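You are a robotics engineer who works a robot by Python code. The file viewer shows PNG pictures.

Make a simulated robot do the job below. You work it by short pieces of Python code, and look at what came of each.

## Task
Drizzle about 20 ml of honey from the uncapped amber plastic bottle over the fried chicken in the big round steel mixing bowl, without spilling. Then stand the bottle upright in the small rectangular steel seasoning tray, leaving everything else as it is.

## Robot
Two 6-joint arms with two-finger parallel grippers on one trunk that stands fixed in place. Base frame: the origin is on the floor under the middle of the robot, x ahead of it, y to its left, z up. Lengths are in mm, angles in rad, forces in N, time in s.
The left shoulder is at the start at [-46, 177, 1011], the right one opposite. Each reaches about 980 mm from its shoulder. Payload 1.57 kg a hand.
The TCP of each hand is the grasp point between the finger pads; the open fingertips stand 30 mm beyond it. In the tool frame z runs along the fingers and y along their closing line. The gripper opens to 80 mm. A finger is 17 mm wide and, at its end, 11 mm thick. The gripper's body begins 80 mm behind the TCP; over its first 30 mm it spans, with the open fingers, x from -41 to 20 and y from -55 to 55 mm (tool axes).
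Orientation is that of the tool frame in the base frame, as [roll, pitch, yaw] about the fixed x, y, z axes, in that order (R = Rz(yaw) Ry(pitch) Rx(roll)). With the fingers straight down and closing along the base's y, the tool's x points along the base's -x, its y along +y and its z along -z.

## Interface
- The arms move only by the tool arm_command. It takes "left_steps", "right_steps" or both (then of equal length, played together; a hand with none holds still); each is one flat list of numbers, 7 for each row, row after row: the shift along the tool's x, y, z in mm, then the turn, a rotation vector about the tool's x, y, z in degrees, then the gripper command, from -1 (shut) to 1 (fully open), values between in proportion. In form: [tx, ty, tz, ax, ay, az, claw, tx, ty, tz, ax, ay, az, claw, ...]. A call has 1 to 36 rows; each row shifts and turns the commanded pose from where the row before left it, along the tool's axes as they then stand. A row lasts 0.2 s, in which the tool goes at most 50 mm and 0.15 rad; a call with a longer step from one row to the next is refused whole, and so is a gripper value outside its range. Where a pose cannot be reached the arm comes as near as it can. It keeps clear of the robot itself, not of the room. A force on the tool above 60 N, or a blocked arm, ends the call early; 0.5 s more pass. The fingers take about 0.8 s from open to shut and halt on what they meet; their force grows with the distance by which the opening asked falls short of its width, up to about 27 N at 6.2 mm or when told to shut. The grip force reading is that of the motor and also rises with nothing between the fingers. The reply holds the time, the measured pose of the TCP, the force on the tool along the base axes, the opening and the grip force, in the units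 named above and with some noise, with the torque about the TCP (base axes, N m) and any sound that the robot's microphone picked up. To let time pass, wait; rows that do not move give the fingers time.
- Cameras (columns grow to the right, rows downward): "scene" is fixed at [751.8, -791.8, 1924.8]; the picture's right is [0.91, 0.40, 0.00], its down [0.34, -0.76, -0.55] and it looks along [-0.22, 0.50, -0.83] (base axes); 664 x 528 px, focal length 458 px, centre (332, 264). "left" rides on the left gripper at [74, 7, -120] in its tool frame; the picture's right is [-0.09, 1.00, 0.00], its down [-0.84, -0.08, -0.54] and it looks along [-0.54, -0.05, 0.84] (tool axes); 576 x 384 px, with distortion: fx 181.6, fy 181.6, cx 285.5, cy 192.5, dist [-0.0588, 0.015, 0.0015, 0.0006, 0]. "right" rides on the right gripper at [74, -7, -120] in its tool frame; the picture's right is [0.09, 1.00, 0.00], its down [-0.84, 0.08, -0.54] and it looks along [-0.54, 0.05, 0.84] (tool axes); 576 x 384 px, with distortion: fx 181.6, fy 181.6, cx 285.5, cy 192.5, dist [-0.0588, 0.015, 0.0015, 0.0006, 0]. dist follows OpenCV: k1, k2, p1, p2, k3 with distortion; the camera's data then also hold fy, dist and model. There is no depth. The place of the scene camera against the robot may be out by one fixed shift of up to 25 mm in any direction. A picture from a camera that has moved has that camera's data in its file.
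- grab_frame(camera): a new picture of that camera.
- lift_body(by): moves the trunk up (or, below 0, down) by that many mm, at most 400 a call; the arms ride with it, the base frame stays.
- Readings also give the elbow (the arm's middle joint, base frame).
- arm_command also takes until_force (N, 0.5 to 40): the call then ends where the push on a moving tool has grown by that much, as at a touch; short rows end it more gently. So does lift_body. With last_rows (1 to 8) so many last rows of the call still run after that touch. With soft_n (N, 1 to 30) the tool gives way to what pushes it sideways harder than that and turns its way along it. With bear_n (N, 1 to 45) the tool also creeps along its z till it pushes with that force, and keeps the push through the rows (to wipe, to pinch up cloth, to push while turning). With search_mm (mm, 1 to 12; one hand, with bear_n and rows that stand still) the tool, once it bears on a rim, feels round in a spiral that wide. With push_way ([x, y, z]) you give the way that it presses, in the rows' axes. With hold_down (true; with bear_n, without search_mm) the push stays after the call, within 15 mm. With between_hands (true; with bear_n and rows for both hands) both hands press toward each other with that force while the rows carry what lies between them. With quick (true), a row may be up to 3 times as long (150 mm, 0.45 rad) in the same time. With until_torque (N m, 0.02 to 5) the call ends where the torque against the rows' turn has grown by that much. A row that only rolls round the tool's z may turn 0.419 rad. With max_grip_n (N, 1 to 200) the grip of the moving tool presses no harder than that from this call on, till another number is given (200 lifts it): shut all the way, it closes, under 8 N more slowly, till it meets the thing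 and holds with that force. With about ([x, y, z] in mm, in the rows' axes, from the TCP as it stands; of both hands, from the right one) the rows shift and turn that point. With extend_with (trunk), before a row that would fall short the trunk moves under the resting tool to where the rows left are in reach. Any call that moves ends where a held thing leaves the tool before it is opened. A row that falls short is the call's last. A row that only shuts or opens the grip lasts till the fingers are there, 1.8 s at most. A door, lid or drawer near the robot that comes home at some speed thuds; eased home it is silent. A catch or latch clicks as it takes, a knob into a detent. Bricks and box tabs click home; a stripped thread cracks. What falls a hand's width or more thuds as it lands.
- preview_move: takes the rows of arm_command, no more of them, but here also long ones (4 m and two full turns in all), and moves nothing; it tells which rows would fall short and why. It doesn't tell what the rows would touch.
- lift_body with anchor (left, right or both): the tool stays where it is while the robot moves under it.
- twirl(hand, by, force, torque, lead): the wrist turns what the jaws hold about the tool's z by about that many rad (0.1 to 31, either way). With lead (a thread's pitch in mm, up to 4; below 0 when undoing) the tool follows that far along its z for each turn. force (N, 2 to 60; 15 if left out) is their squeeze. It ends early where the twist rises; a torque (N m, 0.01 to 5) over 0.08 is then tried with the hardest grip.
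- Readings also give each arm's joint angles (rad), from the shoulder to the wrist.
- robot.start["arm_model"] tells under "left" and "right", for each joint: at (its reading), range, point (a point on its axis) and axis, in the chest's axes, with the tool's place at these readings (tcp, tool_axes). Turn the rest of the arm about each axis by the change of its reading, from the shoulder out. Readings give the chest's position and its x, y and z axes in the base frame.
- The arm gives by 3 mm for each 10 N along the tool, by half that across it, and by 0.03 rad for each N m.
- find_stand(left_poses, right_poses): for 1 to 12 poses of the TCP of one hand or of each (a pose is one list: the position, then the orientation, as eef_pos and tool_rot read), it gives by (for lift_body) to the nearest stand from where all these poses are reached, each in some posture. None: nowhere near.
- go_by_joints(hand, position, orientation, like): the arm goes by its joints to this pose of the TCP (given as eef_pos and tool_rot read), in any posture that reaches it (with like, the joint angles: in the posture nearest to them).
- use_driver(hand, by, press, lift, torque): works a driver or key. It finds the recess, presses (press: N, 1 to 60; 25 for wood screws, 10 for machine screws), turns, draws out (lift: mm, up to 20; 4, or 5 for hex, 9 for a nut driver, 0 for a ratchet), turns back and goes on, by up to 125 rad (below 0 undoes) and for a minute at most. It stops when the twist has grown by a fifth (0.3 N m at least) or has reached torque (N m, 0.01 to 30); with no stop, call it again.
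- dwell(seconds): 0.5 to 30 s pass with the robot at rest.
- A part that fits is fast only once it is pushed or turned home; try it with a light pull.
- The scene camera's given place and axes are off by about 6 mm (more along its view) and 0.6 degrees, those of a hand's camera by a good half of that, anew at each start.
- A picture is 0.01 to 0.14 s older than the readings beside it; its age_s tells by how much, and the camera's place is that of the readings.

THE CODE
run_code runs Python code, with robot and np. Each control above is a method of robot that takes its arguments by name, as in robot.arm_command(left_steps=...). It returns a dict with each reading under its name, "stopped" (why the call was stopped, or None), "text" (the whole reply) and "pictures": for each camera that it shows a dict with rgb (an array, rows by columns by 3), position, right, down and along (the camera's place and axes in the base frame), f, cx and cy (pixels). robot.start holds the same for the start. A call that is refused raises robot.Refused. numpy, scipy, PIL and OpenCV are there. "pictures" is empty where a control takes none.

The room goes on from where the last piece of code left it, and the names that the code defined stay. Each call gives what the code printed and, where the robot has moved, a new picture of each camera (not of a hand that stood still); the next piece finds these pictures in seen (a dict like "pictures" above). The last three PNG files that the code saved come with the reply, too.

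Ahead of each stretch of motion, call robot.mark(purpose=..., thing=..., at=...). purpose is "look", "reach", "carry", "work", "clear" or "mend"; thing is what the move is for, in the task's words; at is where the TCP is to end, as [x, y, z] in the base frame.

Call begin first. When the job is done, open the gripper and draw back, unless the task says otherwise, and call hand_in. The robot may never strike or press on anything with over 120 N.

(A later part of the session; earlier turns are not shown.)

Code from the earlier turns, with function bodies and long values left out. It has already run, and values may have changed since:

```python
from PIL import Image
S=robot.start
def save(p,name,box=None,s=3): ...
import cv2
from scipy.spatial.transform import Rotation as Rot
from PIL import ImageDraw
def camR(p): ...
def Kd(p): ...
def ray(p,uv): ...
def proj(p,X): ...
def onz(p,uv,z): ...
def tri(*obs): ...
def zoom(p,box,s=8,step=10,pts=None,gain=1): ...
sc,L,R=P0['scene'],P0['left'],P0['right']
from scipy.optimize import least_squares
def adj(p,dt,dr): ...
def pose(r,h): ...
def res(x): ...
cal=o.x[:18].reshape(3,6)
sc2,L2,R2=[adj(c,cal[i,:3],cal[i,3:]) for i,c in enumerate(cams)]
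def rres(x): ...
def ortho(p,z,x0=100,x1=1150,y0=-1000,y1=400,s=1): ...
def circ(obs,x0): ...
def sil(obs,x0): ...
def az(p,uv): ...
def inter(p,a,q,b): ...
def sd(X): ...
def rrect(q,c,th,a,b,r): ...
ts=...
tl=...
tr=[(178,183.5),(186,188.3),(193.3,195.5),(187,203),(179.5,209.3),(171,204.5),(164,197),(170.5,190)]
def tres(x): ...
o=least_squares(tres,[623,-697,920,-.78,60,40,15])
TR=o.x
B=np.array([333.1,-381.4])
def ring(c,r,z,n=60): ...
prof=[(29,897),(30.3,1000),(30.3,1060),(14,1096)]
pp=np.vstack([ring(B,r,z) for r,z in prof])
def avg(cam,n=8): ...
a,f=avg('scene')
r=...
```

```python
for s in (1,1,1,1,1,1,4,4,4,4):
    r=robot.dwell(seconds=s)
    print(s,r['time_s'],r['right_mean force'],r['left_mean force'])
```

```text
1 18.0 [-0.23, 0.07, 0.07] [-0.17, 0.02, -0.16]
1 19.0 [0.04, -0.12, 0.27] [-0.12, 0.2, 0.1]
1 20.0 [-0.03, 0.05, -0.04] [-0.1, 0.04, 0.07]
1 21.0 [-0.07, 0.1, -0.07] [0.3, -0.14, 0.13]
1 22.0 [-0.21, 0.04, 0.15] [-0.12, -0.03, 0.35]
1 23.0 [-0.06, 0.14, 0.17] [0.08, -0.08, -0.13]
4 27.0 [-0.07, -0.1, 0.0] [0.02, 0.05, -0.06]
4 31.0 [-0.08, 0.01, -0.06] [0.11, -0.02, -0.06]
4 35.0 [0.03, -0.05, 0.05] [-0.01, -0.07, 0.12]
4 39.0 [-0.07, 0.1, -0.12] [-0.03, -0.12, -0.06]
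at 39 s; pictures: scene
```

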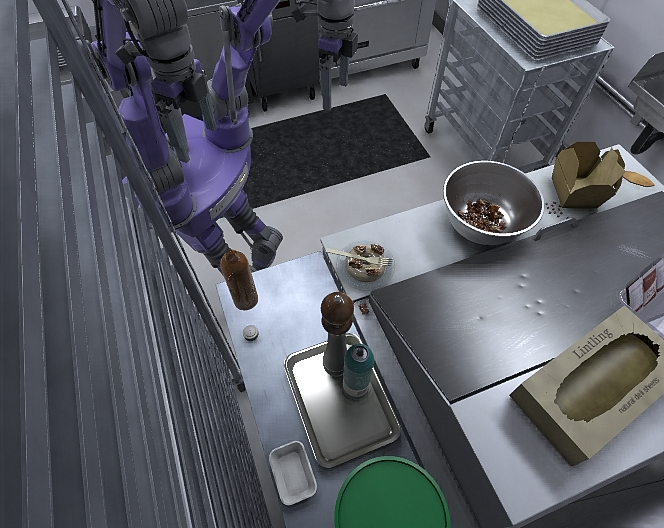

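```python
def chest(r): return np.array(r['chest position'],float),np.array(r['chest axes'],float).T
C0=chest(S); print(C0)
C0=(C0[0],Rot.from_euler('y',0.1253).as_matrix())
print(C0[1], C0[0]+C0[1]@np.array([300.3,-312.7,391.2]))
LU,LF=343.1,316.8
def ik(P,Rm,h='right',C=None):
    c,A=C or C0; sg=-1 if h=='right' else 1
    W=P-220*Rm[:,2]; w=A.T@(W-c)-np.array([30,sg*176.6,0])
    yaw=np.arctan2(w[1],w[0]); r=np.hypot(w[0],w[1])-100; z=w[2]; D=np.hypot(r,z)
    if D>LU+LF: return None
    a=np.arctan2(r,z); j2=a-np.arccos((LU**2+D*D-LF**2)/(2*LU*D)); j4=a+np.arccos((LF**2+D*D-LU**2)/(2*LF*D))
    e=np.array([np.cos(yaw),np.sin(yaw),0]); n=np.array([-np.sin(yaw),np.cos(yaw),0]); Z=np.array([0,0,1.])
    sh=np.array([30,sg*176.6,0]); el=sh+LU*(np.sin(j2)*e+np.cos(j2)*Z); f=el+LF*(np.sin(j4)*e+np.cos(j4)*Z)
    tz=A.T@Rm[:,2]; j6=np.arccos(tz@e); j5=np.arctan2(tz@n,-tz[2])
    return dict(q=np.array([sg*yaw,j2,j4,j5,j6]),sh=c+A@sh,el=c+A@el,f=c+A@f,W=W,P=P,n=A@n,e=A@e)
pts=[]
for h in('left','right'):
    k=ik(*pose(S,h),h); print(k['q'],k['el'],S[h+'_joint angles'])
    ch=[k['sh'],k['el'],k['f'],k['W'],k['P']]
    for a,b in zip(ch,ch[1:]):
        for t in np.linspace(0,1,15):
            for w in(-50,0,50): pts.append(a+(b-a)*t+w*k['n'])
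zoom(sc2,(60,0,380,240),4,step=20,pts=proj(sc2,pts),gain=1.5).save('a.png')
zoom(R2,(380,200,576,384),5,step=20,gain=1.5).save('b.png')
```

```text
(array([ -76.3,    0.1, 1014.6]), array([[ 0.99,  0.  ,  0.12],
       [ 0.  ,  1.  ,  0.  ],
       [-0.12,  0.  ,  0.99]]))
[[ 0.99  0.    0.12]
 [ 0.    1.    0.  ]
 [-0.12  0.    0.99]] [ 270.53 -312.6  1365.2 ]
[-0.44  0.45  0.62  0.05  1.46] [ 125.96  112.56 1300.42] [-0.445, 0.443, 0.0, 0.632, -0.054, 1.457, 0.447]
[0.51 0.02 0.58 0.06 1.46] [   2.32 -179.91 1350.44] [0.511, 0.019, 0.0, 0.572, 0.061, 1.461, -0.515]
at 39 s; pictures: a.png, b.png
```

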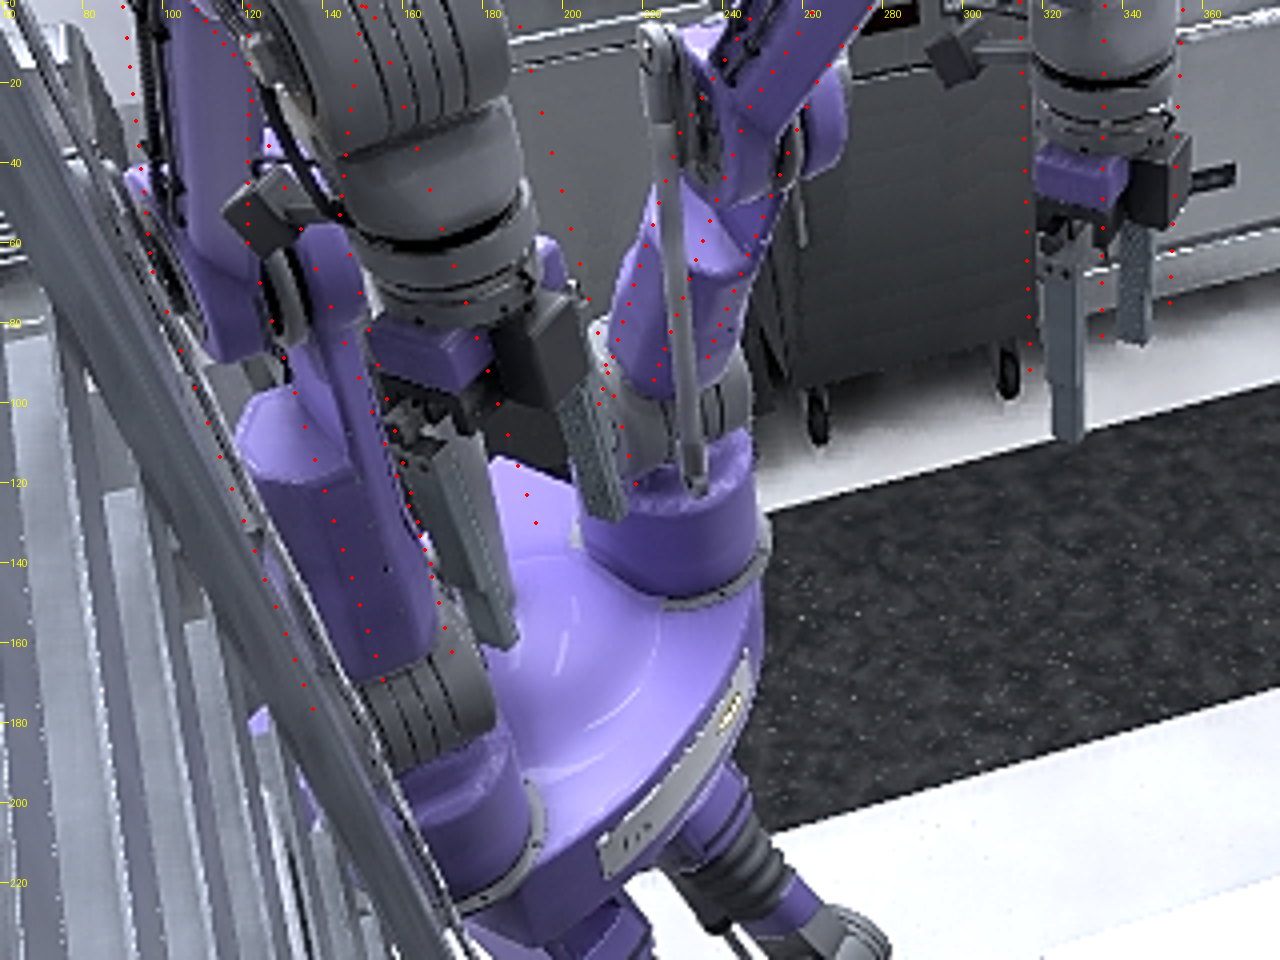

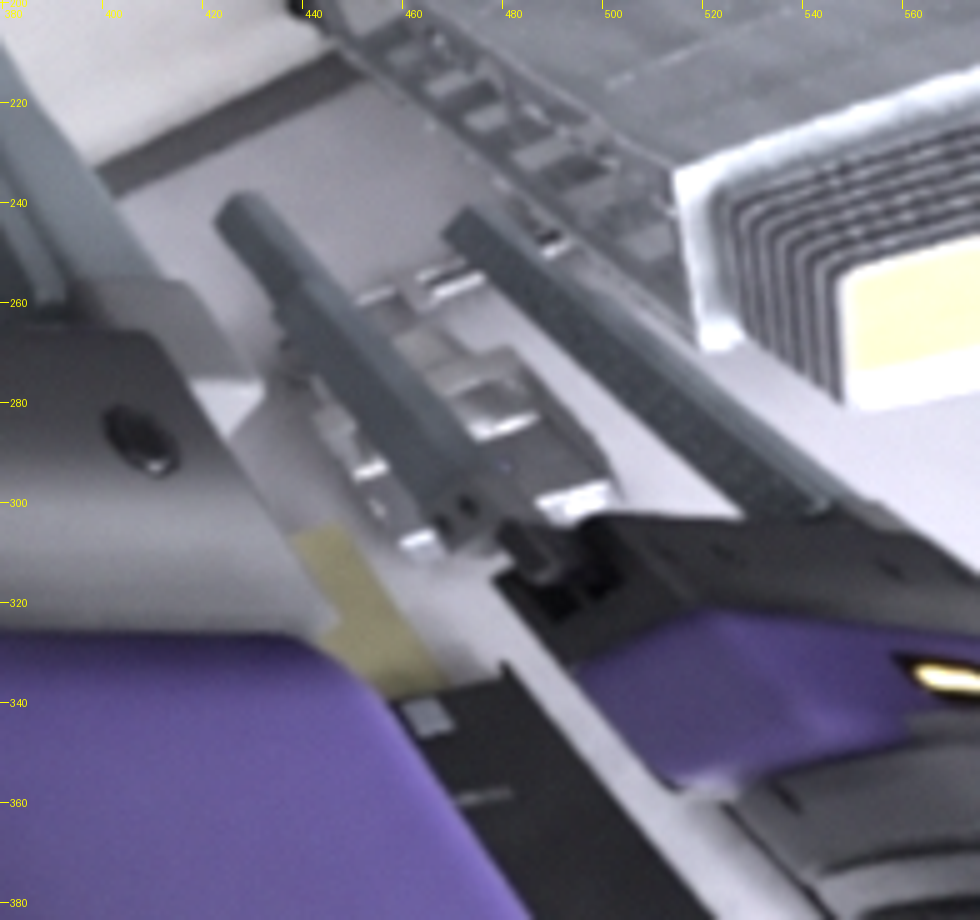

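```python
ts=[(284,364),(289,353.7),(305,347.5),(320,343),(349,332.5),(358,338),(376,377),(390,406),(399.7,430),(395,440),(370,450.5),(345,461),(328,467),(316,461),(306,430),(295,398)]
tl=[(133,158.3),(150,166.5),(170,177.5),(182,184.5),(185.7,192),(178,205),(168,222),(161,230),(114,204),(119,186),(125,167)]
tr=[(244,182),(255,191.5),(262,198),(264.3,203),(260,209),(189,207),(192,202.5)]
o=least_squares(tres,[648,-510,920,-.78,125,90,25]);ST=o.x;print('steel tray',o.x,np.degrees(o.x[3]),sd(o.x),np.round(o.fun,1))
for u in[(292.5,369),(296,362),(320,353),(300,392),(310,422),(319,448),(326,456),(345,448),(370,437),(385,428),(378,405),(372,388)]:
    print(u,sd(onz(sc2,u,898)))
print('mill base',sd(onz(sc2,(335.5,364.5),899)),sd([609.5,-447.6]),'can',sd([671.4,-480.4]))
print('chicken',[onz(sc2,(483,217),z) for z in(920,935)],[onz(L2,(322,224),z) for z in(920,935)])
print('lid top',tri((sc2,(451,404)),(L2,(152,278))), 'box',onz(sc2,(560,207),905),'cart',onz(sc2,(428,131),0),onz(L2,(428,135),0))
def TRot(phi,p):
    phi,p=np.radians(phi),np.radians(p)
    z=np.array([np.cos(p)*np.cos(phi),np.cos(p)*np.sin(phi),-np.sin(p)]);y=np.array([-np.sin(phi),np.cos(phi),0])
    return np.c_[np.cross(y,z),y,z]
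def xy(s,d): return np.array([(s+d)/2**.5,(s-d)/2**.5])
def box(x,y,z,n=5): return np.array(np.meshgrid(np.linspace(*x,n),np.linspace(*y,n),np.linspace(*z,n))).reshape(3,-1).T
def cyl(r,z0,z1,n=6):
    return np.vstack([ring((0,0),r,z,17) for z in np.linspace(z0,z1,n)])
HAND=np.vstack([box((-9,9),(-52,-30),(-10,30)),box((-9,9),(30,52),(-10,30)),box((-12,12),(-57,-30),(-80,-10)),box((-12,12),(30,57),(-80,-10)),box((-41,20),(-57,57),(-115,-80)),box((-50,20),(-30,30),(-130,-80)),cyl(45,-180,-115),box((-45,45),(-50,50),(-265,-180)),box((55,95),(-25,15),(-145,-105),3)])
def armpts(k):
    o=[]
    for a,b,w,hh in((k['sh'],k['el'],65,45),(k['el'],k['f'],40,40),(k['f'],k['W'],48,45)):
        u=(b-a)/np.linalg.norm(b-a); v=np.cross(u,k['n'])
        for t in np.linspace(0,1,12):
            for i in(-1,1):
                for j in(-1,1): o.append(a+(b-a)*t+i*w*k['n']+j*hh*v)
    for a in np.linspace(0,6.28,12):
        for i in(-1,1): o.append(k['el']+i*60*k['n']+42*(np.cos(a)*k['e']+np.sin(a)*np.cross(k['e'],k['n'])))
    return np.array(o)
def dcyl(Q,c,r,top):
    a=np.hypot(Q[:,0]-c[0],Q[:,1]-c[1])-r; b=Q[:,2]-top
    return (np.hypot(np.maximum(a,0),np.maximum(b,0))+np.minimum(np.maximum(a,b),0)).min()
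def drack(Q):
    s=(Q[:,0]+Q[:,1])/2**.5+150; d=378-(Q[:,0]-Q[:,1])/2**.5
    return (np.hypot(np.maximum(s,0),np.maximum(d,0))+np.minimum(np.maximum(s,d),0)).min()
BOWL=np.array([816.6,88.1])
def clear(P,Rm,held=None,h='right'):
    k=ik(P,Rm,h)
    if k is None: return None
    Q=P+HAND@Rm.T
    if held is not None: Q=np.vstack([Q,P+held@Rm.T])
    A=armpts(k); Z=np.vstack([Q,A])
    return dict(q=k['q'].round(2),rackA=round(drack(A)),rackH=round(drack(Q)),mill=round(dcyl(Z,(608,-449),32,1218)),can=round(dcyl(Z,(671,-481),30,1110)),bowl=round(dcyl(Z,BOWL,127,1030)),plate=round(dcyl(Z,(560,-170),100,975)))
PIT=33
print('pre',clear(np.r_[xy(-34,430),1040],TRot(-45,PIT)))
print('grasp',clear(np.r_[B,992],TRot(-45,PIT)))
for s,d in((58,870),(58,885),(62,885)):
    for ps in(20,25,30): print(s,d,ps,clear(np.r_[xy(s,d),994],TRot(-45+ps,PIT)))
```

```text
steel tray [ 646.3  -514.6   917.88   -0.78  132.04   94.77   28.03] -44.825154502484565 [ 93.13 820.88] [-3.8 -1.8 -1.3 -3.4 -0.9 -2.1 -1.9 -0.4  0.2  0.4 -0.6 -0.7 -1.4 -0.5 -2.6 -2.9 -0.8 -2.7 -0.2  0.4  0.3 -0.6 -0.5  2.2  0.8  2.9  4.   2.5  4.1
  3.7  1.9  2.4  1.2  2.4]
(292.5, 369) [ 17.99 721.67]
(296, 362) [ 30.99 708.51]
(320, 353) [ 90.95 707.83]
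(300, 392) [ 16.67 778.75]
(310, 422) [ 15.5  848.78]
(319, 448) [ 15.2  905.89]
(326, 456) [ 23.35 925.98]
(345, 448) [ 66.28 925.65]
(370, 437) [124.37 924.33]
(385, 428) [162.03 918.98]
(378, 405) [168.3  868.54]
(372, 388) [171.41 828.79]
mill base [114.57 747.75] [114.48 747.48] can [135.06 814.45]
chicken [array([817.36, 105.89, 920.  ]), array([816.43,  92.18, 935.  ])] [array([817.25,  89.63, 920.  ]), array([803.07,  86.92, 935.  ])]
lid top (array([ 855.88, -499.55, 1089.39]), [np.float64(1.5), np.float64(1.5)]) box [1012.38  246.06  905.  ] cart [ 400.46 1481.18    0.  ] [ 815.65 1091.07   -0.  ]
pre {'q': array([ 0.12, -0.73,  1.84, -0.83,  0.76]), 'rackA': 129, 'rackH': 59, 'mill': 270, 'can': 343, 'bowl': 496, 'plate': 171}
grasp {'q': array([ 0.31, -0.3 ,  2.24, -0.67,  0.64]), 'rackA': 80, 'rackH': 59, 'mill': 200, 'can': 273, 'bowl': 490, 'plate': 155}
58 870 20 {'q': array([0.55, 0.66, 1.9 , 0.28, 0.48]), 'rackA': 14, 'rackH': 77, 'mill': 4, 'can': 4, 'bowl': 485, 'plate': 198}
58 870 25 {'q': array([0.58, 0.67, 1.9 , 0.47, 0.52]), 'rackA': 9, 'rackH': 58, 'mill': 12, 'can': 6, 'bowl': 493, 'plate': 209}
58 870 30 {'q': array([0.6 , 0.68, 1.89, 0.62, 0.57]), 'rackA': 2, 'rackH': 41, 'mill': 19, 'can': 7, 'bowl': 497, 'plate': 221}
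58 885 20 {'q': array([0.56, 0.7 , 1.87, 0.29, 0.48]), 'rackA': 7, 'rackH': 77, 'mill': 9, 'can': 9, 'bowl': 491, 'plate': 201}
58 885 25 {'q': array([0.58, 0.71, 1.86, 0.48, 0.52]), 'rackA': 2, 'rackH': 58, 'mill': 19, 'can': 12, 'bowl': 500, 'plate': 213}
58 885 30 {'q': array([0.61, 0.72, 1.85, 0.63, 0.57]), 'rackA': -1, 'rackH': 41, 'mill': 27, 'can': 14, 'bowl': 505, 'plate': 225}
62 885 20 {'q': array([0.55, 0.7 , 1.86, 0.28, 0.48]), 'rackA': 8, 'rackH': 81, 'mill': 6, 'can': 5, 'bowl': 487, 'plate': 198}
62 885 25 {'q': array([0.58, 0.71, 1.86, 0.47, 0.52]), 'rackA': 2, 'rackH': 62, 'mill': 15, 'can': 8, 'bowl': 496, 'plate': 210}
62 885 30 {'q': array([0.6 , 0.72, 1.85, 0.62, 0.57]), 'rackA': -2, 'rackH': 45, 'mill': 23, 'can': 11, 'bowl': 501, 'plate': 222}
at 39 s; pictures: none, as the robot has not moved
```

```python
def projf(p,P):
    Xc=(P-p['position'])@camR(p).T; K,d=Kd(p); zz=np.maximum(Xc[:,2],1e-3)
    a=Xc[:,0]/zz;b=Xc[:,1]/zz;r2=np.minimum(a*a+b*b,9);f=1+d[0]*r2+d[1]*r2*r2
    return (a*f+2*d[2]*a*b+d[3]*(r2+2*a*a))*K[0,0]+K[0,2],(b*f+d[2]*(r2+2*b*b)+2*d[3]*a*b)*K[1,1]+K[1,2]
def wall(p,c,w=80,z0=0,z1=1500,sx=3,sz=.6,gain=1.6,st=20,zs=100):
    d=np.array(c)-p['position'][:2];d/=np.linalg.norm(d);rt=np.array([d[1],-d[0]])
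    us=np.arange(-w,w,1/sx);zz=np.arange(z1,z0,-1/sz);U,Z=np.meshgrid(us,zz)
    u,v=projf(p,np.c_[c[0]+U.ravel()*rt[0],c[1]+U.ravel()*rt[1],Z.ravel()])
    im=cv2.remap(p['rgb'],u.reshape(U.shape).astype('f4'),v.reshape(U.shape).astype('f4'),cv2.INTER_CUBIC)
    im=Image.fromarray(np.clip(im*float(gain),0,255).astype('u1'));dr=ImageDraw.Draw(im)
    for x in range(-(w//st)*st,w,st): dr.line([(x+w)*sx,0,(x+w)*sx,im.height],fill=(255,255,0) if x else (255,0,0)); dr.text(((x+w)*sx+2,2),str(x),fill='red')
    for z in range(-(-z0//zs)*zs,z1,zs): dr.text((2,(z1-z)*sz-5),'-%d'%z,fill='red')
    return im
def hcat(*ims):
    im=Image.new('RGB',(sum(i.width+6 for i in ims),max(i.height for i in ims)));x=0
    for i in ims: im.paste(i,(x,0));x+=i.width+6
    return im
c=(161,-374)
hcat(wall(sc2,c),wall(L2,c),wall(R2,c)).save('a.png')
c=(609.5,-447.6)
hcat(wall(sc2,c,60,870,1240,3,2.5,zs=20),wall(L2,c,60,870,1240,3,2.5,zs=20),wall(R2,c,60,870,1240,3,2.5,zs=20)).save('b.png')
hcat(*[wall(p,B,50,870,1130,4,4,zs=10,st=10,gain=1.8) for p in(sc2,L2)]).save('c.png')
```

```text
at 39 s; pictures: a.png, b.png, c.png
```

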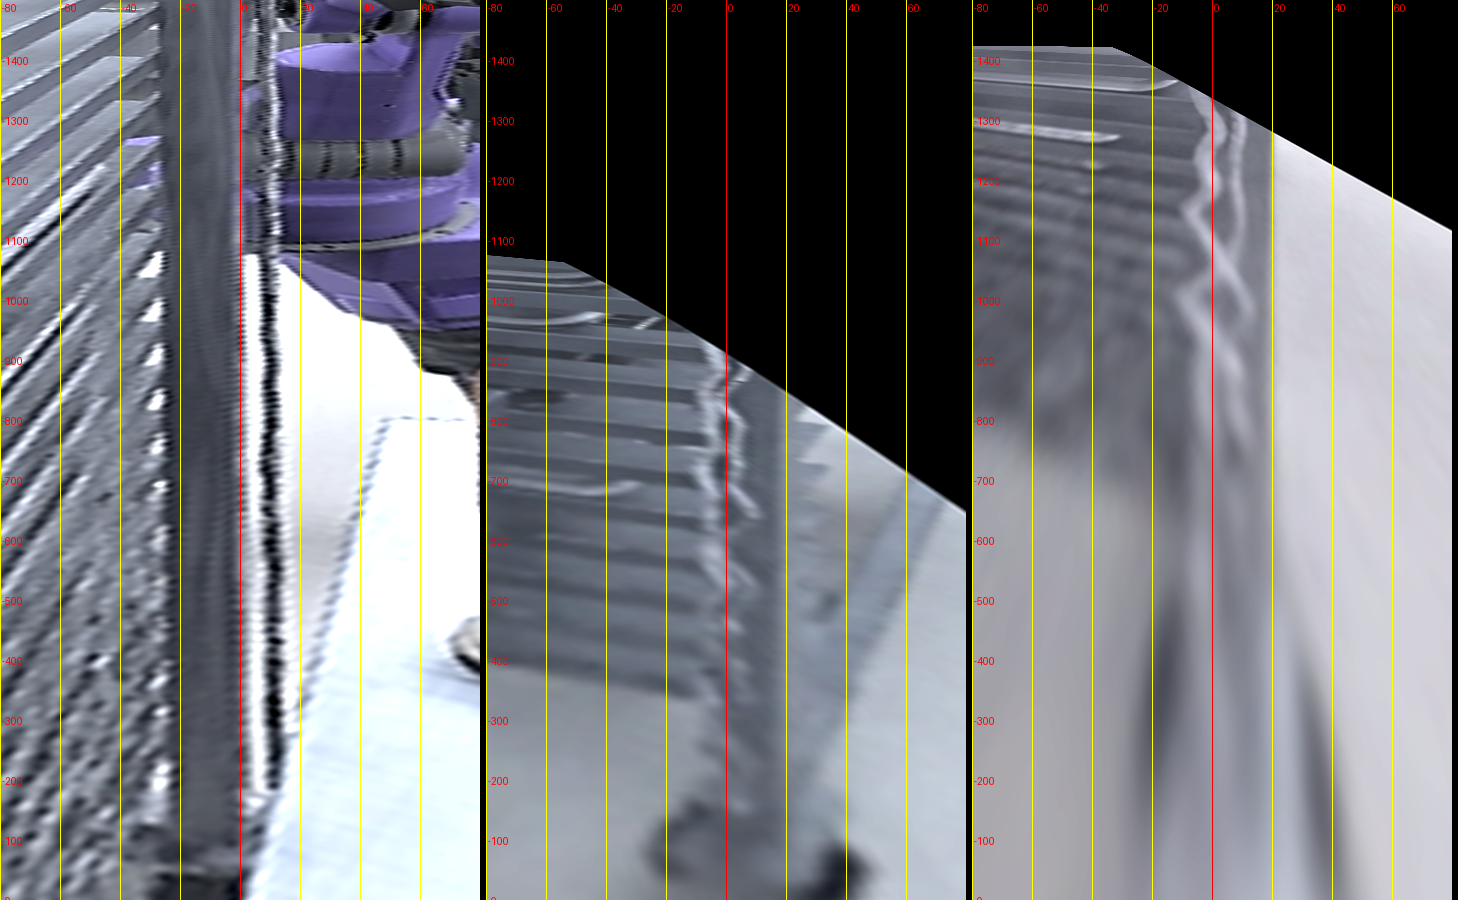

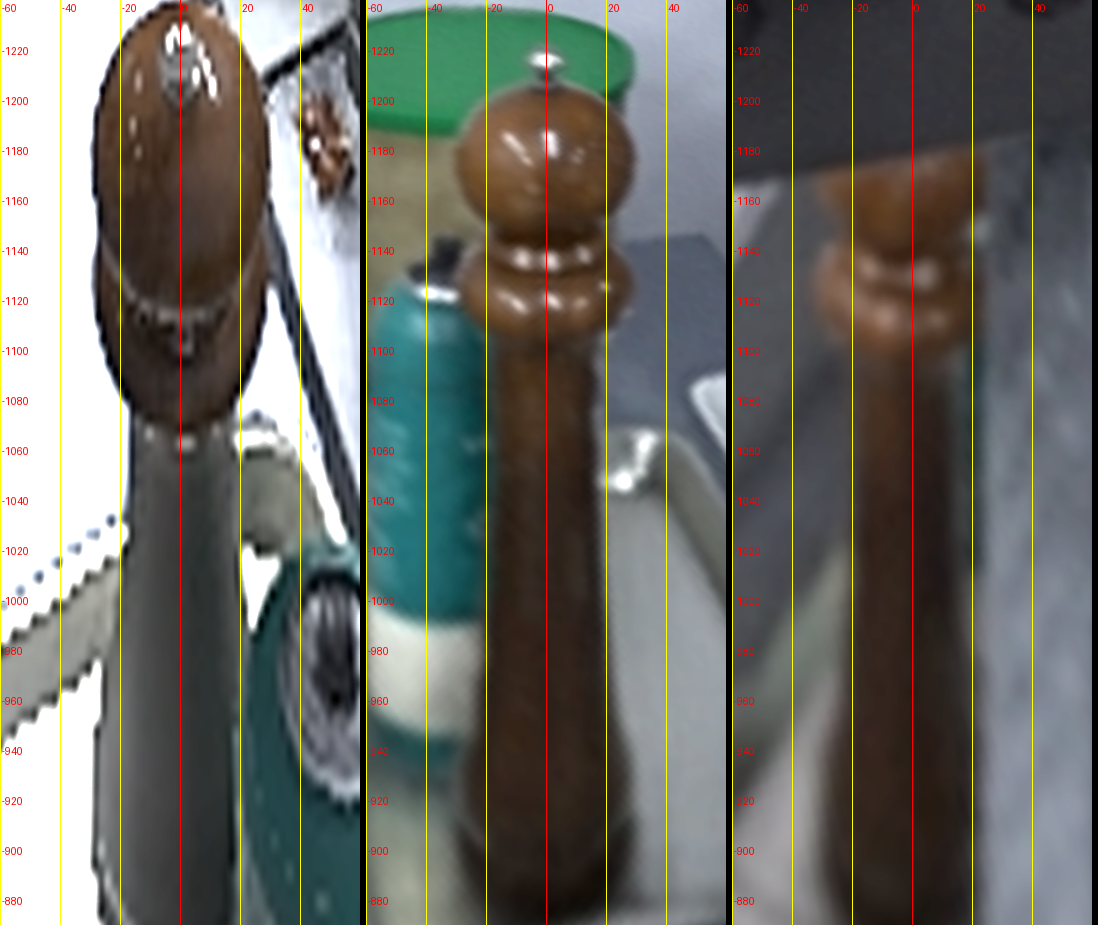

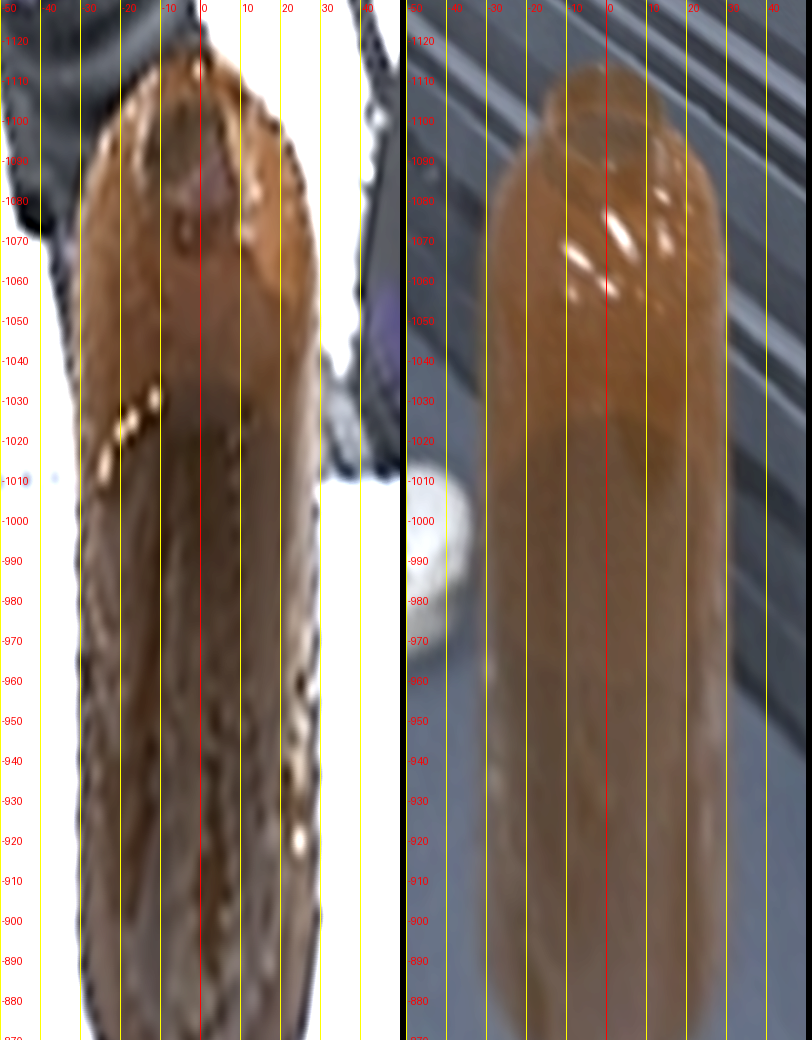

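```python
def drack(Q):
    s=(Q[:,0]+Q[:,1])/2**.5+139; d=366-(Q[:,0]-Q[:,1])/2**.5
    return (np.hypot(np.maximum(s,0),np.maximum(d,0))+np.minimum(np.maximum(s,d),0)).min()
MILL=np.array([609.5,-447.6]);CAN=np.array([671.4,-480.4])
mz=np.r_[np.arange(897,1222,3.)]; mr=np.interp(mz,[897,930,970,1040,1100,1112,1135,1148,1165,1190,1208,1221],[31,29,22,18,18,29,29,21,30,29,10,6])
def dmill(Q):
    r=np.hypot(*(Q[:,:2]-MILL).T)
    return np.hypot(np.maximum(r[:,None]-mr,0),Q[:,2:3]-mz).min()
HAND=np.vstack([box((-9,9),(-51,-30),(-10,30)),box((-9,9),(30,51),(-10,30)),box((-12,12),(-55,-30),(-80,-10),7),box((-12,12),(30,55),(-80,-10),7),box((-41,20),(-55,55),(-112,-80),7),box((-50,20),(-30,30),(-130,-80)),cyl(43,-180,-112,8),box((-45,45),(-48,48),(-265,-180),7),box((55,92),(-25,12),(-140,-105),3)])
def clear(P,Rm,held=None,h='right'):
    k=ik(P,Rm,h)
    if k is None: return None
    Q=P+HAND@Rm.T
    if held is not None: Q=np.vstack([Q,P+held@Rm.T])
    A=armpts(k); Z=np.vstack([Q,A])
    return dict(q=k['q'].round(2),rackA=round(drack(A)),rackH=round(drack(Q)),mill=round(dmill(Z)),can=round(dcyl(Z,CAN,29,1110)),bowl=round(dcyl(Z,BOWL,127,1030)),plate=round(dcyl(Z,(560,-170),100,975)),low=round(Q[:,2].min()))
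for p in (12,18,25):
  for s,d in((56,868),(56,884)):
    for ps in(15,20,25): 
        c=clear(np.r_[xy(s,d),995],TRot(-45+ps,p)); print(p,s,d,ps,c, sd(ik(np.r_[xy(s,d),995],TRot(-45+ps,p))['el']).round())
  for phi in(-45,-60,-75): print('grasp',phi,clear(np.r_[B,995],TRot(phi,p)))
```

```text
12 56 868 15 {'q': array([0.52, 0.68, 2.14, 0.07, 0.1 ]), 'rackA': 4, 'rackH': 79, 'mill': 12, 'can': 6, 'bowl': 478, 'plate': 159, 'low': 927} [-79. 324.]
12 56 868 20 {'q': array([0.55, 0.69, 2.14, 0.91, 0.16]), 'rackA': -4, 'rackH': 58, 'mill': 21, 'can': 9, 'bowl': 487, 'plate': 177, 'low': 927} [-85. 327.]
12 56 868 25 {'q': array([0.58, 0.7 , 2.14, 1.2 , 0.26]), 'rackA': -9, 'rackH': 38, 'mill': 28, 'can': 10, 'bowl': 496, 'plate': 193, 'low': 927} [-91. 330.]
12 56 884 15 {'q': array([0.53, 0.72, 2.11, 0.14, 0.1 ]), 'rackA': 4, 'rackH': 79, 'mill': 17, 'can': 10, 'bowl': 484, 'plate': 164, 'low': 927} [-78. 333.]
12 56 884 20 {'q': array([0.56, 0.73, 2.11, 0.94, 0.16]), 'rackA': -4, 'rackH': 58, 'mill': 26, 'can': 14, 'bowl': 494, 'plate': 180, 'low': 927} [-85. 335.]
12 56 884 25 {'q': array([0.59, 0.74, 2.1 , 1.21, 0.26]), 'rackA': -12, 'rackH': 38, 'mill': 35, 'can': 17, 'bowl': 503, 'plate': 195, 'low': 927} [-92. 339.]
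grasp -45 {'q': array([ 0.23, -0.03,  2.69, -1.34,  0.55]), 'rackA': 81, 'rackH': 50, 'mill': 212, 'can': 273, 'bowl': 492, 'plate': 156, 'low': 927}
grasp -60 {'q': array([ 0.07,  0.05,  2.65, -1.39,  0.97]), 'rackA': 118, 'rackH': 48, 'mill': 205, 'can': 266, 'bowl': 474, 'plate': 149, 'low': 927}
grasp -75 {'q': array([-0.01,  0.15,  2.59, -1.39,  1.3 ]), 'rackA': 135, 'rackH': 45, 'mill': 203, 'can': 264, 'bowl': 417, 'plate': 123, 'low': 927}
18 56 868 15 {'q': array([0.52, 0.66, 2.08, 0.08, 0.21]), 'rackA': 3, 'rackH': 80, 'mill': 13, 'can': 6, 'bowl': 478, 'plate': 165, 'low': 940} [-80. 318.]
18 56 868 20 {'q': array([0.55, 0.66, 2.08, 0.57, 0.24]), 'rackA': -1, 'rackH': 59, 'mill': 21, 'can': 9, 'bowl': 488, 'plate': 181, 'low': 940} [-86. 320.]
18 56 868 25 {'q': array([0.58, 0.67, 2.08, 0.89, 0.31]), 'rackA': -4, 'rackH': 39, 'mill': 29, 'can': 10, 'bowl': 496, 'plate': 196, 'low': 940} [-92. 324.]
18 56 884 15 {'q': array([0.53, 0.7 , 2.05, 0.11, 0.21]), 'rackA': 2, 'rackH': 80, 'mill': 17, 'can': 10, 'bowl': 484, 'plate': 169, 'low': 940} [-80. 327.]
18 56 884 20 {'q': array([0.56, 0.7 , 2.05, 0.59, 0.24]), 'rackA': -5, 'rackH': 59, 'mill': 27, 'can': 14, 'bowl': 494, 'plate': 184, 'low': 940} [-86. 330.]
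18 56 884 25 {'q': array([0.59, 0.71, 2.04, 0.9 , 0.32]), 'rackA': -11, 'rackH': 39, 'mill': 36, 'can': 17, 'bowl': 503, 'plate': 199, 'low': 940} [-92. 334.]
grasp -45 {'q': array([ 0.25, -0.15,  2.52, -1.13,  0.55]), 'rackA': 77, 'rackH': 50, 'mill': 211, 'can': 273, 'bowl': 492, 'plate': 157, 'low': 940}
grasp -60 {'q': array([ 0.09, -0.05,  2.51, -1.26,  0.95]), 'rackA': 114, 'rackH': 47, 'mill': 205, 'can': 266, 'bowl': 474, 'plate': 150, 'low': 940}
grasp -75 {'q': array([ 0.01,  0.06,  2.48, -1.28,  1.28]), 'rackA': 131, 'rackH': 45, 'mill': 203, 'can': 264, 'bowl': 417, 'plate': 126, 'low': 940}
25 56 868 15 {'q': array([0.53, 0.64, 2.  , 0.08, 0.33]), 'rackA': 3, 'rackH': 82, 'mill': 14, 'can': 6, 'bowl': 478, 'plate': 174, 'low': 956} [-82. 314.]
25 56 868 20 {'q': array([0.56, 0.65, 2.  , 0.39, 0.35]), 'rackA': 2, 'rackH': 61, 'mill': 22, 'can': 9, 'bowl': 488, 'plate': 188, 'low': 956} [-87. 317.]
25 56 868 25 {'q': array([0.58, 0.66, 2.  , 0.65, 0.4 ]), 'rackA': -4, 'rackH': 42, 'mill': 29, 'can': 10, 'bowl': 496, 'plate': 202, 'low': 956} [-93. 320.]
25 56 884 15 {'q': array([0.53, 0.68, 1.97, 0.1 , 0.33]), 'rackA': 1, 'rackH': 82, 'mill': 19, 'can': 10, 'bowl': 484, 'plate': 178, 'low': 956} [-81. 324.]
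25 56 884 20 {'q': array([0.56, 0.69, 1.97, 0.41, 0.35]), 'rackA': -6, 'rackH': 61, 'mill': 28, 'can': 14, 'bowl': 494, 'plate': 191, 'low': 956} [-87. 327.]
25 56 884 25 {'q': array([0.59, 0.7 , 1.96, 0.66, 0.41]), 'rackA': -8, 'rackH': 42, 'mill': 36, 'can': 17, 'bowl': 503, 'plate': 205, 'low': 956} [-92. 330.]
grasp -45 {'q': array([ 0.27, -0.25,  2.36, -0.9 ,  0.58]), 'rackA': 72, 'rackH': 50, 'mill': 211, 'can': 273, 'bowl': 492, 'plate': 157, 'low': 956}
grasp -60 {'q': array([ 0.12, -0.15,  2.37, -1.1 ,  0.94]), 'rackA': 107, 'rackH': 48, 'mill': 205, 'can': 266, 'bowl': 474, 'plate': 151, 'low': 956}
grasp -75 {'q': array([ 0.04, -0.02,  2.36, -1.15,  1.25]), 'rackA': 125, 'rackH': 45, 'mill': 203, 'can': 264, 'bowl': 420, 'plate': 131, 'low': 956}
at 39 s; pictures: none, as the robot has not moved
```

```python
import time
def eul(Rm): return list(Rot.from_matrix(Rm).as_euler('xyz'))
def fs(P,Rm,h='right'):
    try: return robot.find_stand(**{h+'_poses':[list(map(float,P))+eul(Rm)]})
    except robot.Refused as e: return str(e)
t=time.time()
print(fs(np.r_[B,995],TRot(-55,25)),time.time()-t)
Rm=TRot(0,45)
for Wz in(500,700,900,1100):
    out=[]
    for Wx in range(560,900,40):
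        r=fs(np.array([Wx,-176.6,Wz])+220*Rm[:,2],Rm); out.append((Wx,r.get('by') if isinstance(r,dict) else r))
    print(Wz,out,time.time()-t)
```

```text
{'stopped': None, 'text': 'by: 0.0', 'by': 0.0, 'pictures': {}} 0.15091753005981445
500 [(560, -200.0), (600, None), (640, None), (680, None), (720, None), (760, None), (800, None), (840, None), (880, None)] 1.3455877304077148
700 [(560, -200.0), (600, -200.0), (640, -200.0), (680, None), (720, None), (760, None), (800, None), (840, None), (880, None)] 2.5745272636413574
900 [(560, 0.0), (600, 0.0), (640, 0.0), (680, None), (720, None), (760, None), (800, None), (840, None), (880, None)] 3.9573001861572266
1100 [(560, 0.0), (600, 0.0), (640, 0.0), (680, None), (720, None), (760, None), (800, None), (840, None), (880, None)] 5.224433660507202
at 39 s; pictures: scene
```

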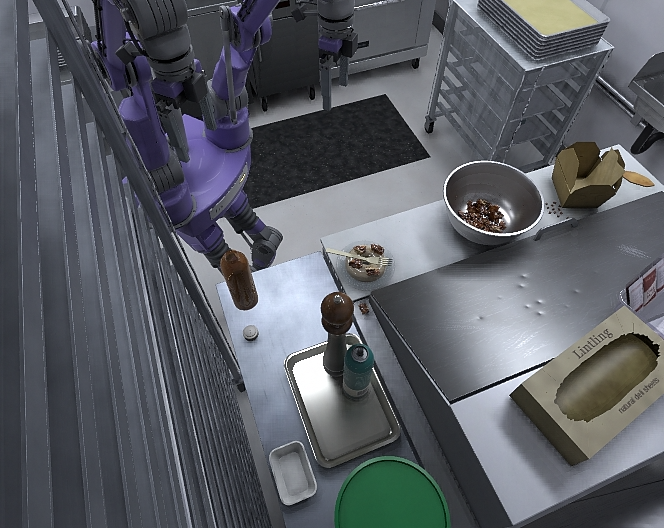

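```python
def maxr(Wz,pred,yaw=0,lo=400,hi=850):
    Rm=TRot(yaw,45); e=np.array([np.cos(np.radians(yaw)),np.sin(np.radians(yaw)),0])
    for i in range(7):
        m=(lo+hi)/2; W=np.array([-46,-176.6,Wz])+m*e
        r=fs(W+220*Rm[:,2],Rm)['by']
        if pred(r): lo=m; last=r
        else: hi=m
    k=ik(np.array([-46,-176.6,Wz])+lo*e+220*Rm[:,2],Rm)
    return round(lo), last, (k['q'].round(2) if k else None)
for Wz in(700,800,900,1000,1100,1200,1300):
    try: a=maxr(Wz,lambda r:r==0)
    except Exception as e: a=None
    print(Wz,a,maxr(Wz,lambda r:r is not None))
def steps(P,Rm,path,grip):
    rows=[]
    gs=np.broadcast_to(grip,len(path))
    for (P2,R2_),g in zip(path,gs):
        rows+=list(Rm.T@(P2-P))+list(np.degrees(Rot.from_matrix(Rm.T@R2_).as_rotvec()))+[float(g)]
        P,Rm=P2,R2_
    return [float(v) for v in rows]
P,Rm=pose(r,'right') if isinstance(r,dict) and 'right_eef_pos' in r else pose(S,'right')
pv=robot.preview_move(right_steps=steps(P,Rm,[(np.r_[xy(-20,435),1030],TRot(-55,25)),(np.r_[B,995],TRot(-55,25)),(np.r_[400,-250,1150],TRot(-25,25)),(np.r_[830,-20,1150],TRot(17,25)),(np.r_[900,-20,1150],TRot(17,25))],1))
print(pv)
```

```text
700 (527, 0.0, array([0.  , 1.43, 2.75, 0.  , 0.66])) (685, -200.0, array([0.  , 1.84, 2.  , 0.  , 0.66]))
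800 (688, 0.0, array([0.  , 1.44, 2.12, 0.  , 0.66])) (695, -200.0, array([0.  , 1.47, 2.09, 0.  , 0.66]))
900 (709, 0.0, array([0.  , 1.26, 1.98, 0.  , 0.66])) (709, 0.0, array([0.  , 1.26, 1.98, 0.  , 0.66]))
1000 (720, 0.0, array([0.  , 1.11, 1.8 , 0.  , 0.66])) (720, 0.0, array([0.  , 1.11, 1.8 , 0.  , 0.66]))
1100 (713, 0.0, array([0.  , 0.96, 1.63, 0.  , 0.66])) (713, 0.0, array([0.  , 0.96, 1.63, 0.  , 0.66]))
1200 (695, 0.0, array([0.  , 0.83, 1.44, 0.  , 0.66])) (695, 0.0, array([0.  , 0.83, 1.44, 0.  , 0.66]))
1300 (660, 0.0, array([0.  , 0.7 , 1.23, 0.  , 0.66])) (660, 0.0, array([0.  , 0.7 , 1.23, 0.  , 0.66]))
{'stopped': None, 'text': 'right hand would fall short: row 5 (row 5: the arm is stretched; short by 53.0 mm and 0.0 rad; no clear posture reaches the last pose from here; with extend_with the robot looks for a place from which the rows are in reach)', 'right hand would fall short': 'row 5 (row 5: the arm is stretched; short by 53.0 mm and 0.0 rad; no clear posture reaches the last pose from here; with extend_with the robot looks for a place from which the rows are in reach)', 'pictures': {}}
at 39 s; pictures: scene
```

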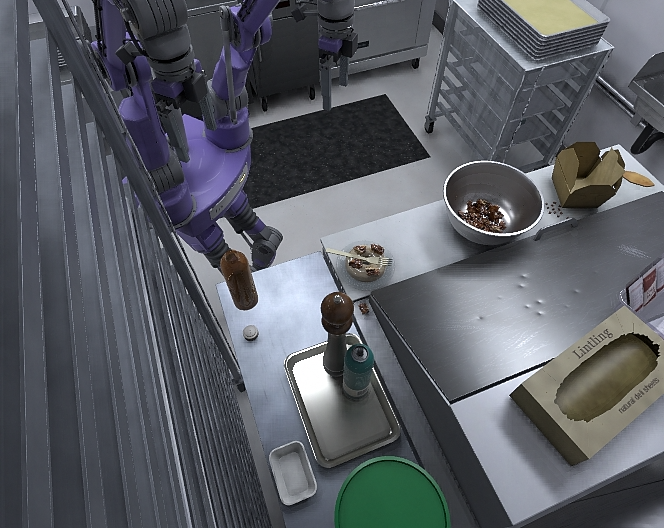

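```python
from scipy.spatial.transform import Slerp
def ease(n): t=np.arange(1,n+1)/n; return t*t*(3-2*t)
def line(P,Rm,P2,R2_,n,e=None):
    sl=Slerp([0,1],Rot.from_matrix([Rm,R2_])); e=ease(n) if e is None else e
    return [(P+(P2-P)*t,sl(min(t,1)).as_matrix()) for t in e]
def chk(rows):
    a=np.array(rows).reshape(-1,7); return len(a),np.linalg.norm(a[:,:3],axis=1).max().round(1),np.radians(np.linalg.norm(a[:,3:6],axis=1).max()).round(3)
PIT=22; PHI=-55; ZG=992
RG=TRot(PHI,PIT); fw=np.array([np.cos(np.radians(PHI)),np.sin(np.radians(PHI)),0])
Ppre=np.r_[B,ZG+22]-70*fw
P,Rm=pose(S,'right'); n=17
pr=[(P+(Ppre-P)*t,TRot(PHI*t,90+(PIT-90)*t)) for t in ease(n)]
for a,b in pr[::2]: print(a,clear(a,b), round(dcyl(a+HAND@b.T,B,31,1105)))
Pl,Rl=pose(S,'left'); PL=np.array([690,225,1160.])
pl=[(Pl+(PL-Pl)*t+np.array([-30,60,0])*np.sin(np.pi*t),TRot(-48*t,90-48*t)) for t in ease(n)]
for a,b in pl[::4]: print(a,clear(a,b,h='left'))
rs=steps(P,Rm,pr,1); ls=steps(Pl,Rl,pl,1); print(chk(rs),chk(ls))
print(robot.preview_move(right_steps=rs,left_steps=ls)['text'])
```

```text
[ 271.32 -314.3  1360.91] {'q': array([ 0.52, -0.  ,  0.6 ,  0.07,  1.45]), 'rackA': 41, 'rackH': 25, 'mill': 342, 'can': 439, 'bowl': 595, 'plate': 405, 'low': 1331} 227
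[ 272.9  -315.01 1335.52] {'q': array([ 0.54, -0.13,  0.73,  0.11,  1.38]), 'rackA': 34, 'rackH': 26, 'mill': 331, 'can': 426, 'bowl': 578, 'plate': 381, 'low': 1305} 203
[ 275.66 -316.26 1291.3 ] {'q': array([ 0.56, -0.31,  0.9 ,  0.16,  1.23]), 'rackA': 26, 'rackH': 15, 'mill': 318, 'can': 407, 'bowl': 552, 'plate': 339, 'low': 1260} 160
[ 279.16 -317.84 1235.1 ] {'q': array([ 0.54, -0.5 ,  1.08,  0.16,  1.03]), 'rackA': 30, 'rackH': 30, 'mill': 307, 'can': 388, 'bowl': 525, 'plate': 289, 'low': 1204} 106
[ 282.99 -319.56 1173.76] {'q': array([ 0.42, -0.68,  1.27, -0.03,  0.81]), 'rackA': 60, 'rackH': 39, 'mill': 292, 'can': 365, 'bowl': 504, 'plate': 237, 'low': 1144} 51
[ 286.71 -321.24 1114.13] {'q': array([ 0.23, -0.77,  1.49, -0.49,  0.72]), 'rackA': 94, 'rackH': 53, 'mill': 278, 'can': 348, 'bowl': 492, 'plate': 195, 'low': 1088} 16
[ 289.89 -322.68 1063.07] {'q': array([ 0.04, -0.7 ,  1.79, -0.93,  0.84]), 'rackA': 124, 'rackH': 61, 'mill': 273, 'can': 336, 'bowl': 488, 'plate': 169, 'low': 1040} 17
[ 292.11 -323.68 1027.41] {'q': array([-0.06, -0.51,  2.12, -1.15,  0.99]), 'rackA': 144, 'rackH': 62, 'mill': 269, 'can': 330, 'bowl': 485, 'plate': 159, 'low': 987} 18
[ 292.95 -324.06 1014.  ] {'q': array([-0.09, -0.39,  2.27, -1.21,  1.05]), 'rackA': 149, 'rackH': 61, 'mill': 267, 'can': 328, 'bowl': 483, 'plate': 157, 'low': 968} 18
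[ 415.12   -5.58 1302.17] {'q': array([-0.43,  0.42,  0.65,  0.06,  1.45]), 'rackA': 375, 'rackH': 365, 'mill': 412, 'can': 489, 'bowl': 361, 'plate': 307, 'low': 1272}
[ 452.74   75.76 1273.64] {'q': array([-0.23,  0.18,  0.91,  0.04,  1.27]), 'rackA': 439, 'rackH': 446, 'mill': 469, 'can': 535, 'bowl': 305, 'plate': 295, 'low': 1243}
[ 534.13  177.37 1225.47] {'q': array([ 0.1 ,  0.15,  1.14, -0.28,  1.07]), 'rackA': 483, 'rackH': 590, 'mill': 546, 'can': 597, 'bowl': 225, 'plate': 299, 'low': 1195}
[ 638.48  217.67 1180.11] {'q': array([ 0.25,  0.43,  1.27, -0.69,  1.09]), 'rackA': 497, 'rackH': 692, 'mill': 580, 'can': 617, 'bowl': 145, 'plate': 302, 'low': 1152}
[ 690.  225. 1160.] {'q': array([ 0.28,  0.65,  1.25, -0.85,  1.16]), 'rackA': 501, 'rackH': 732, 'mill': 591, 'can': 622, 'bowl': 113, 'plate': 308, 'low': 1133}
(17, np.float64(31.0), np.float64(0.135)) (17, np.float64(35.6), np.float64(0.104))
every row is in reach
at 39 s; pictures: scene
```

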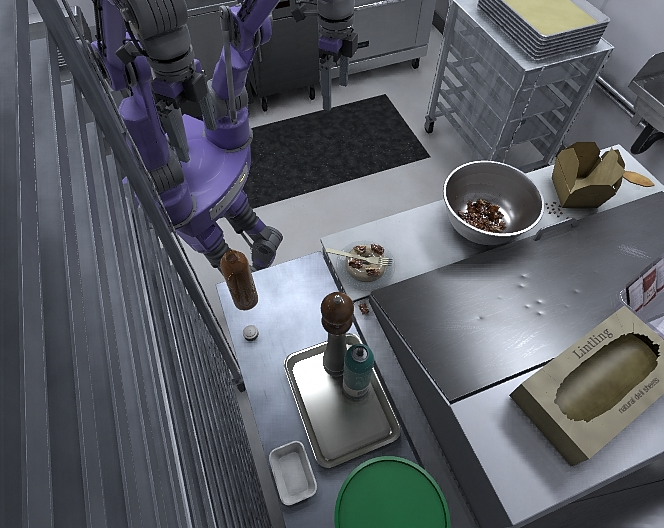

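```python
pr=[(P+(Ppre-P)*t+np.array([0,30,0])*np.sin(np.pi*t),TRot(PHI*(1-(1-t)**1.5),90+(PIT-90)*t)) for t in ease(n)]
cs=[clear(a,b) for a,b in pr]
print(min(c['rackA'] for c in cs),min(c['rackH'] for c in cs),min(dcyl(a+HAND@b.T,B,31,1105) for a,b in pr),np.min([c['q'] for c in cs],0))
rs=steps(P,Rm,pr,1); print(chk(rs))
pv=robot.preview_move(right_steps=rs,left_steps=ls)['text'];print(pv)
if pv=='every row is in reach' and chk(rs)[2]<0.15:
    robot.mark(purpose='reach',thing='uncapped amber plastic bottle',at=[float(B[0]),float(B[1]),ZG])
    r=robot.arm_command(right_steps=rs,left_steps=ls); print(r['text'])
    print(Ppre,eul(RG))
```

```text
40 26 18.05559001151707 [-0.09 -0.73  0.6  -1.21  0.9 ]
(17, np.float64(31.0), np.float64(0.141))
every row is in reach
time_s: 42.9
left_eef_pos: [690.7, 224.1, 1159.5]
left_tool_rot: [-3.14, 0.84, 2.304]
left_contact_force: [-0.1, -0.6, -0.4]
left_ft_torque: [-0.02, -0.01, -0.01]
left_grip_width: 80.1
left_gripper_force: 0.1
left_joint angles: [0.284, 0.656, 0.0, 1.25, 0.859, 1.161, -1.354]
left_elbow: [188.5, 236.0, 1254.2]
right_eef_pos: [292.3, -322.1, 1016.1]
right_tool_rot: [-3.127, 1.189, 2.198]
right_contact_force: [-0.1, -1.0, 0.3]
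right_ft_torque: [0.03, -0.02, -0.03]
right_grip_width: 80.3
right_gripper_force: 0.1
right_joint angles: [-0.105, -0.403, 0.0, 2.262, -1.216, 1.056, 1.492]
right_elbow: [-140.2, -188.2, 1339.4]
left joints allow a turn about the tool's z of: [1.571, -4.363]
right joints allow a turn about the tool's z of: [1.396, -4.363]
trunk travel left (down, up): [-291.0, 36.0]
chest position: [-76.3, 0.2, 1014.6]
chest axes: [[0.9921, 0.0, -0.1251], [0.0, 1.0, -0.0001], [0.1251, 0.0001, 0.9921]]
[ 292.95 -324.06 1014.  ] [np.float64(3.141592653589793), np.float64(1.1868238913561444), np.float64(2.181661564992912)]
at 43 s; pictures: scene, right, left
```

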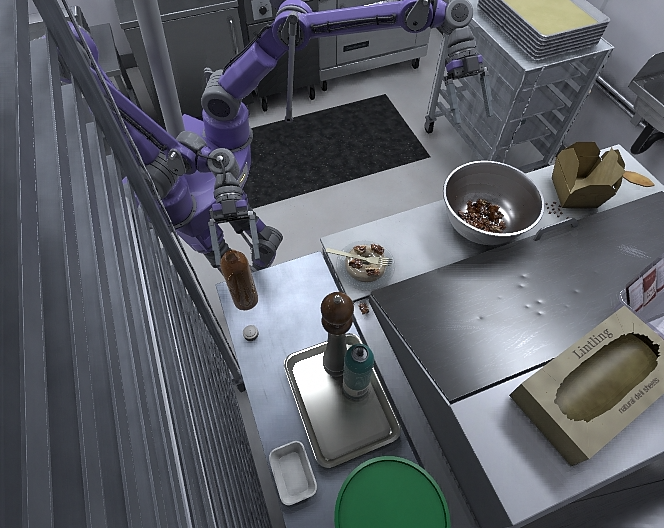

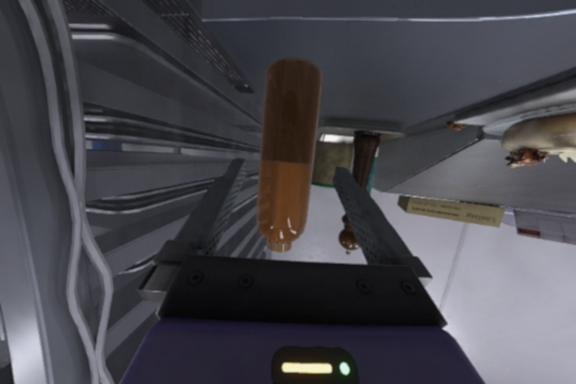

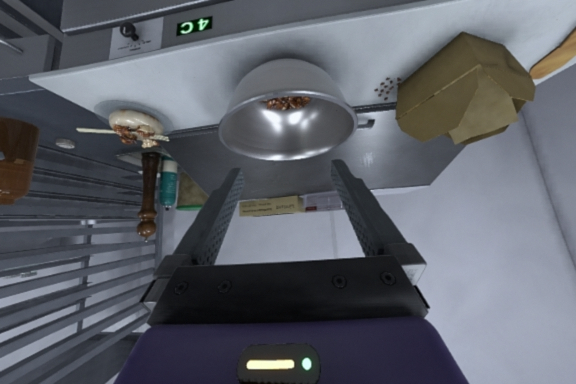

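```python
def fixcam(p,h,r):
    # apply start calibration (expressed in the tool frame) to a hand picture
    i=1 if h=='left' else 2; R0=pose(S,h)[1]; R1=pose(r,h)[1]; M=R1@R0.T
    return adj(p,M@cal[i,:3],M@cal[i,3:])
r=robot.dwell(seconds=0.5); r1=r; print(pose(r,'right')[0],r['right_tool_rot'])
R1raw,_=avg('right',10); L1raw,_=avg('left',6); s1,_=avg('scene',4)
R1=fixcam(R1raw,'right',r); L1=fixcam(L1raw,'left',r); s1=adj(s1,cal[0,:3],cal[0,3:])
print(R1raw['position'],R1['position'])
hcat(wall(R1raw,B,50,880,1120,5,5,zs=10,st=10,gain=2.2),wall(R1,B,50,880,1120,5,5,zs=10,st=10,gain=2.2)).save('a.png')
zoom(R1,(235,50,345,260),6,gain=2).save('b.png')
zoom(s1,(60,0,520,320),3,step=20,gain=1.3).save('c.png')
```

```text
[ 292.3 -322.6 1015.9] [-3.127, 1.189, 2.196]
[ 204.1 -213.8  992.7] [ 203.38 -216.5   993.4 ]
at 43 s; pictures: scene, a.png, b.png, c.png
```

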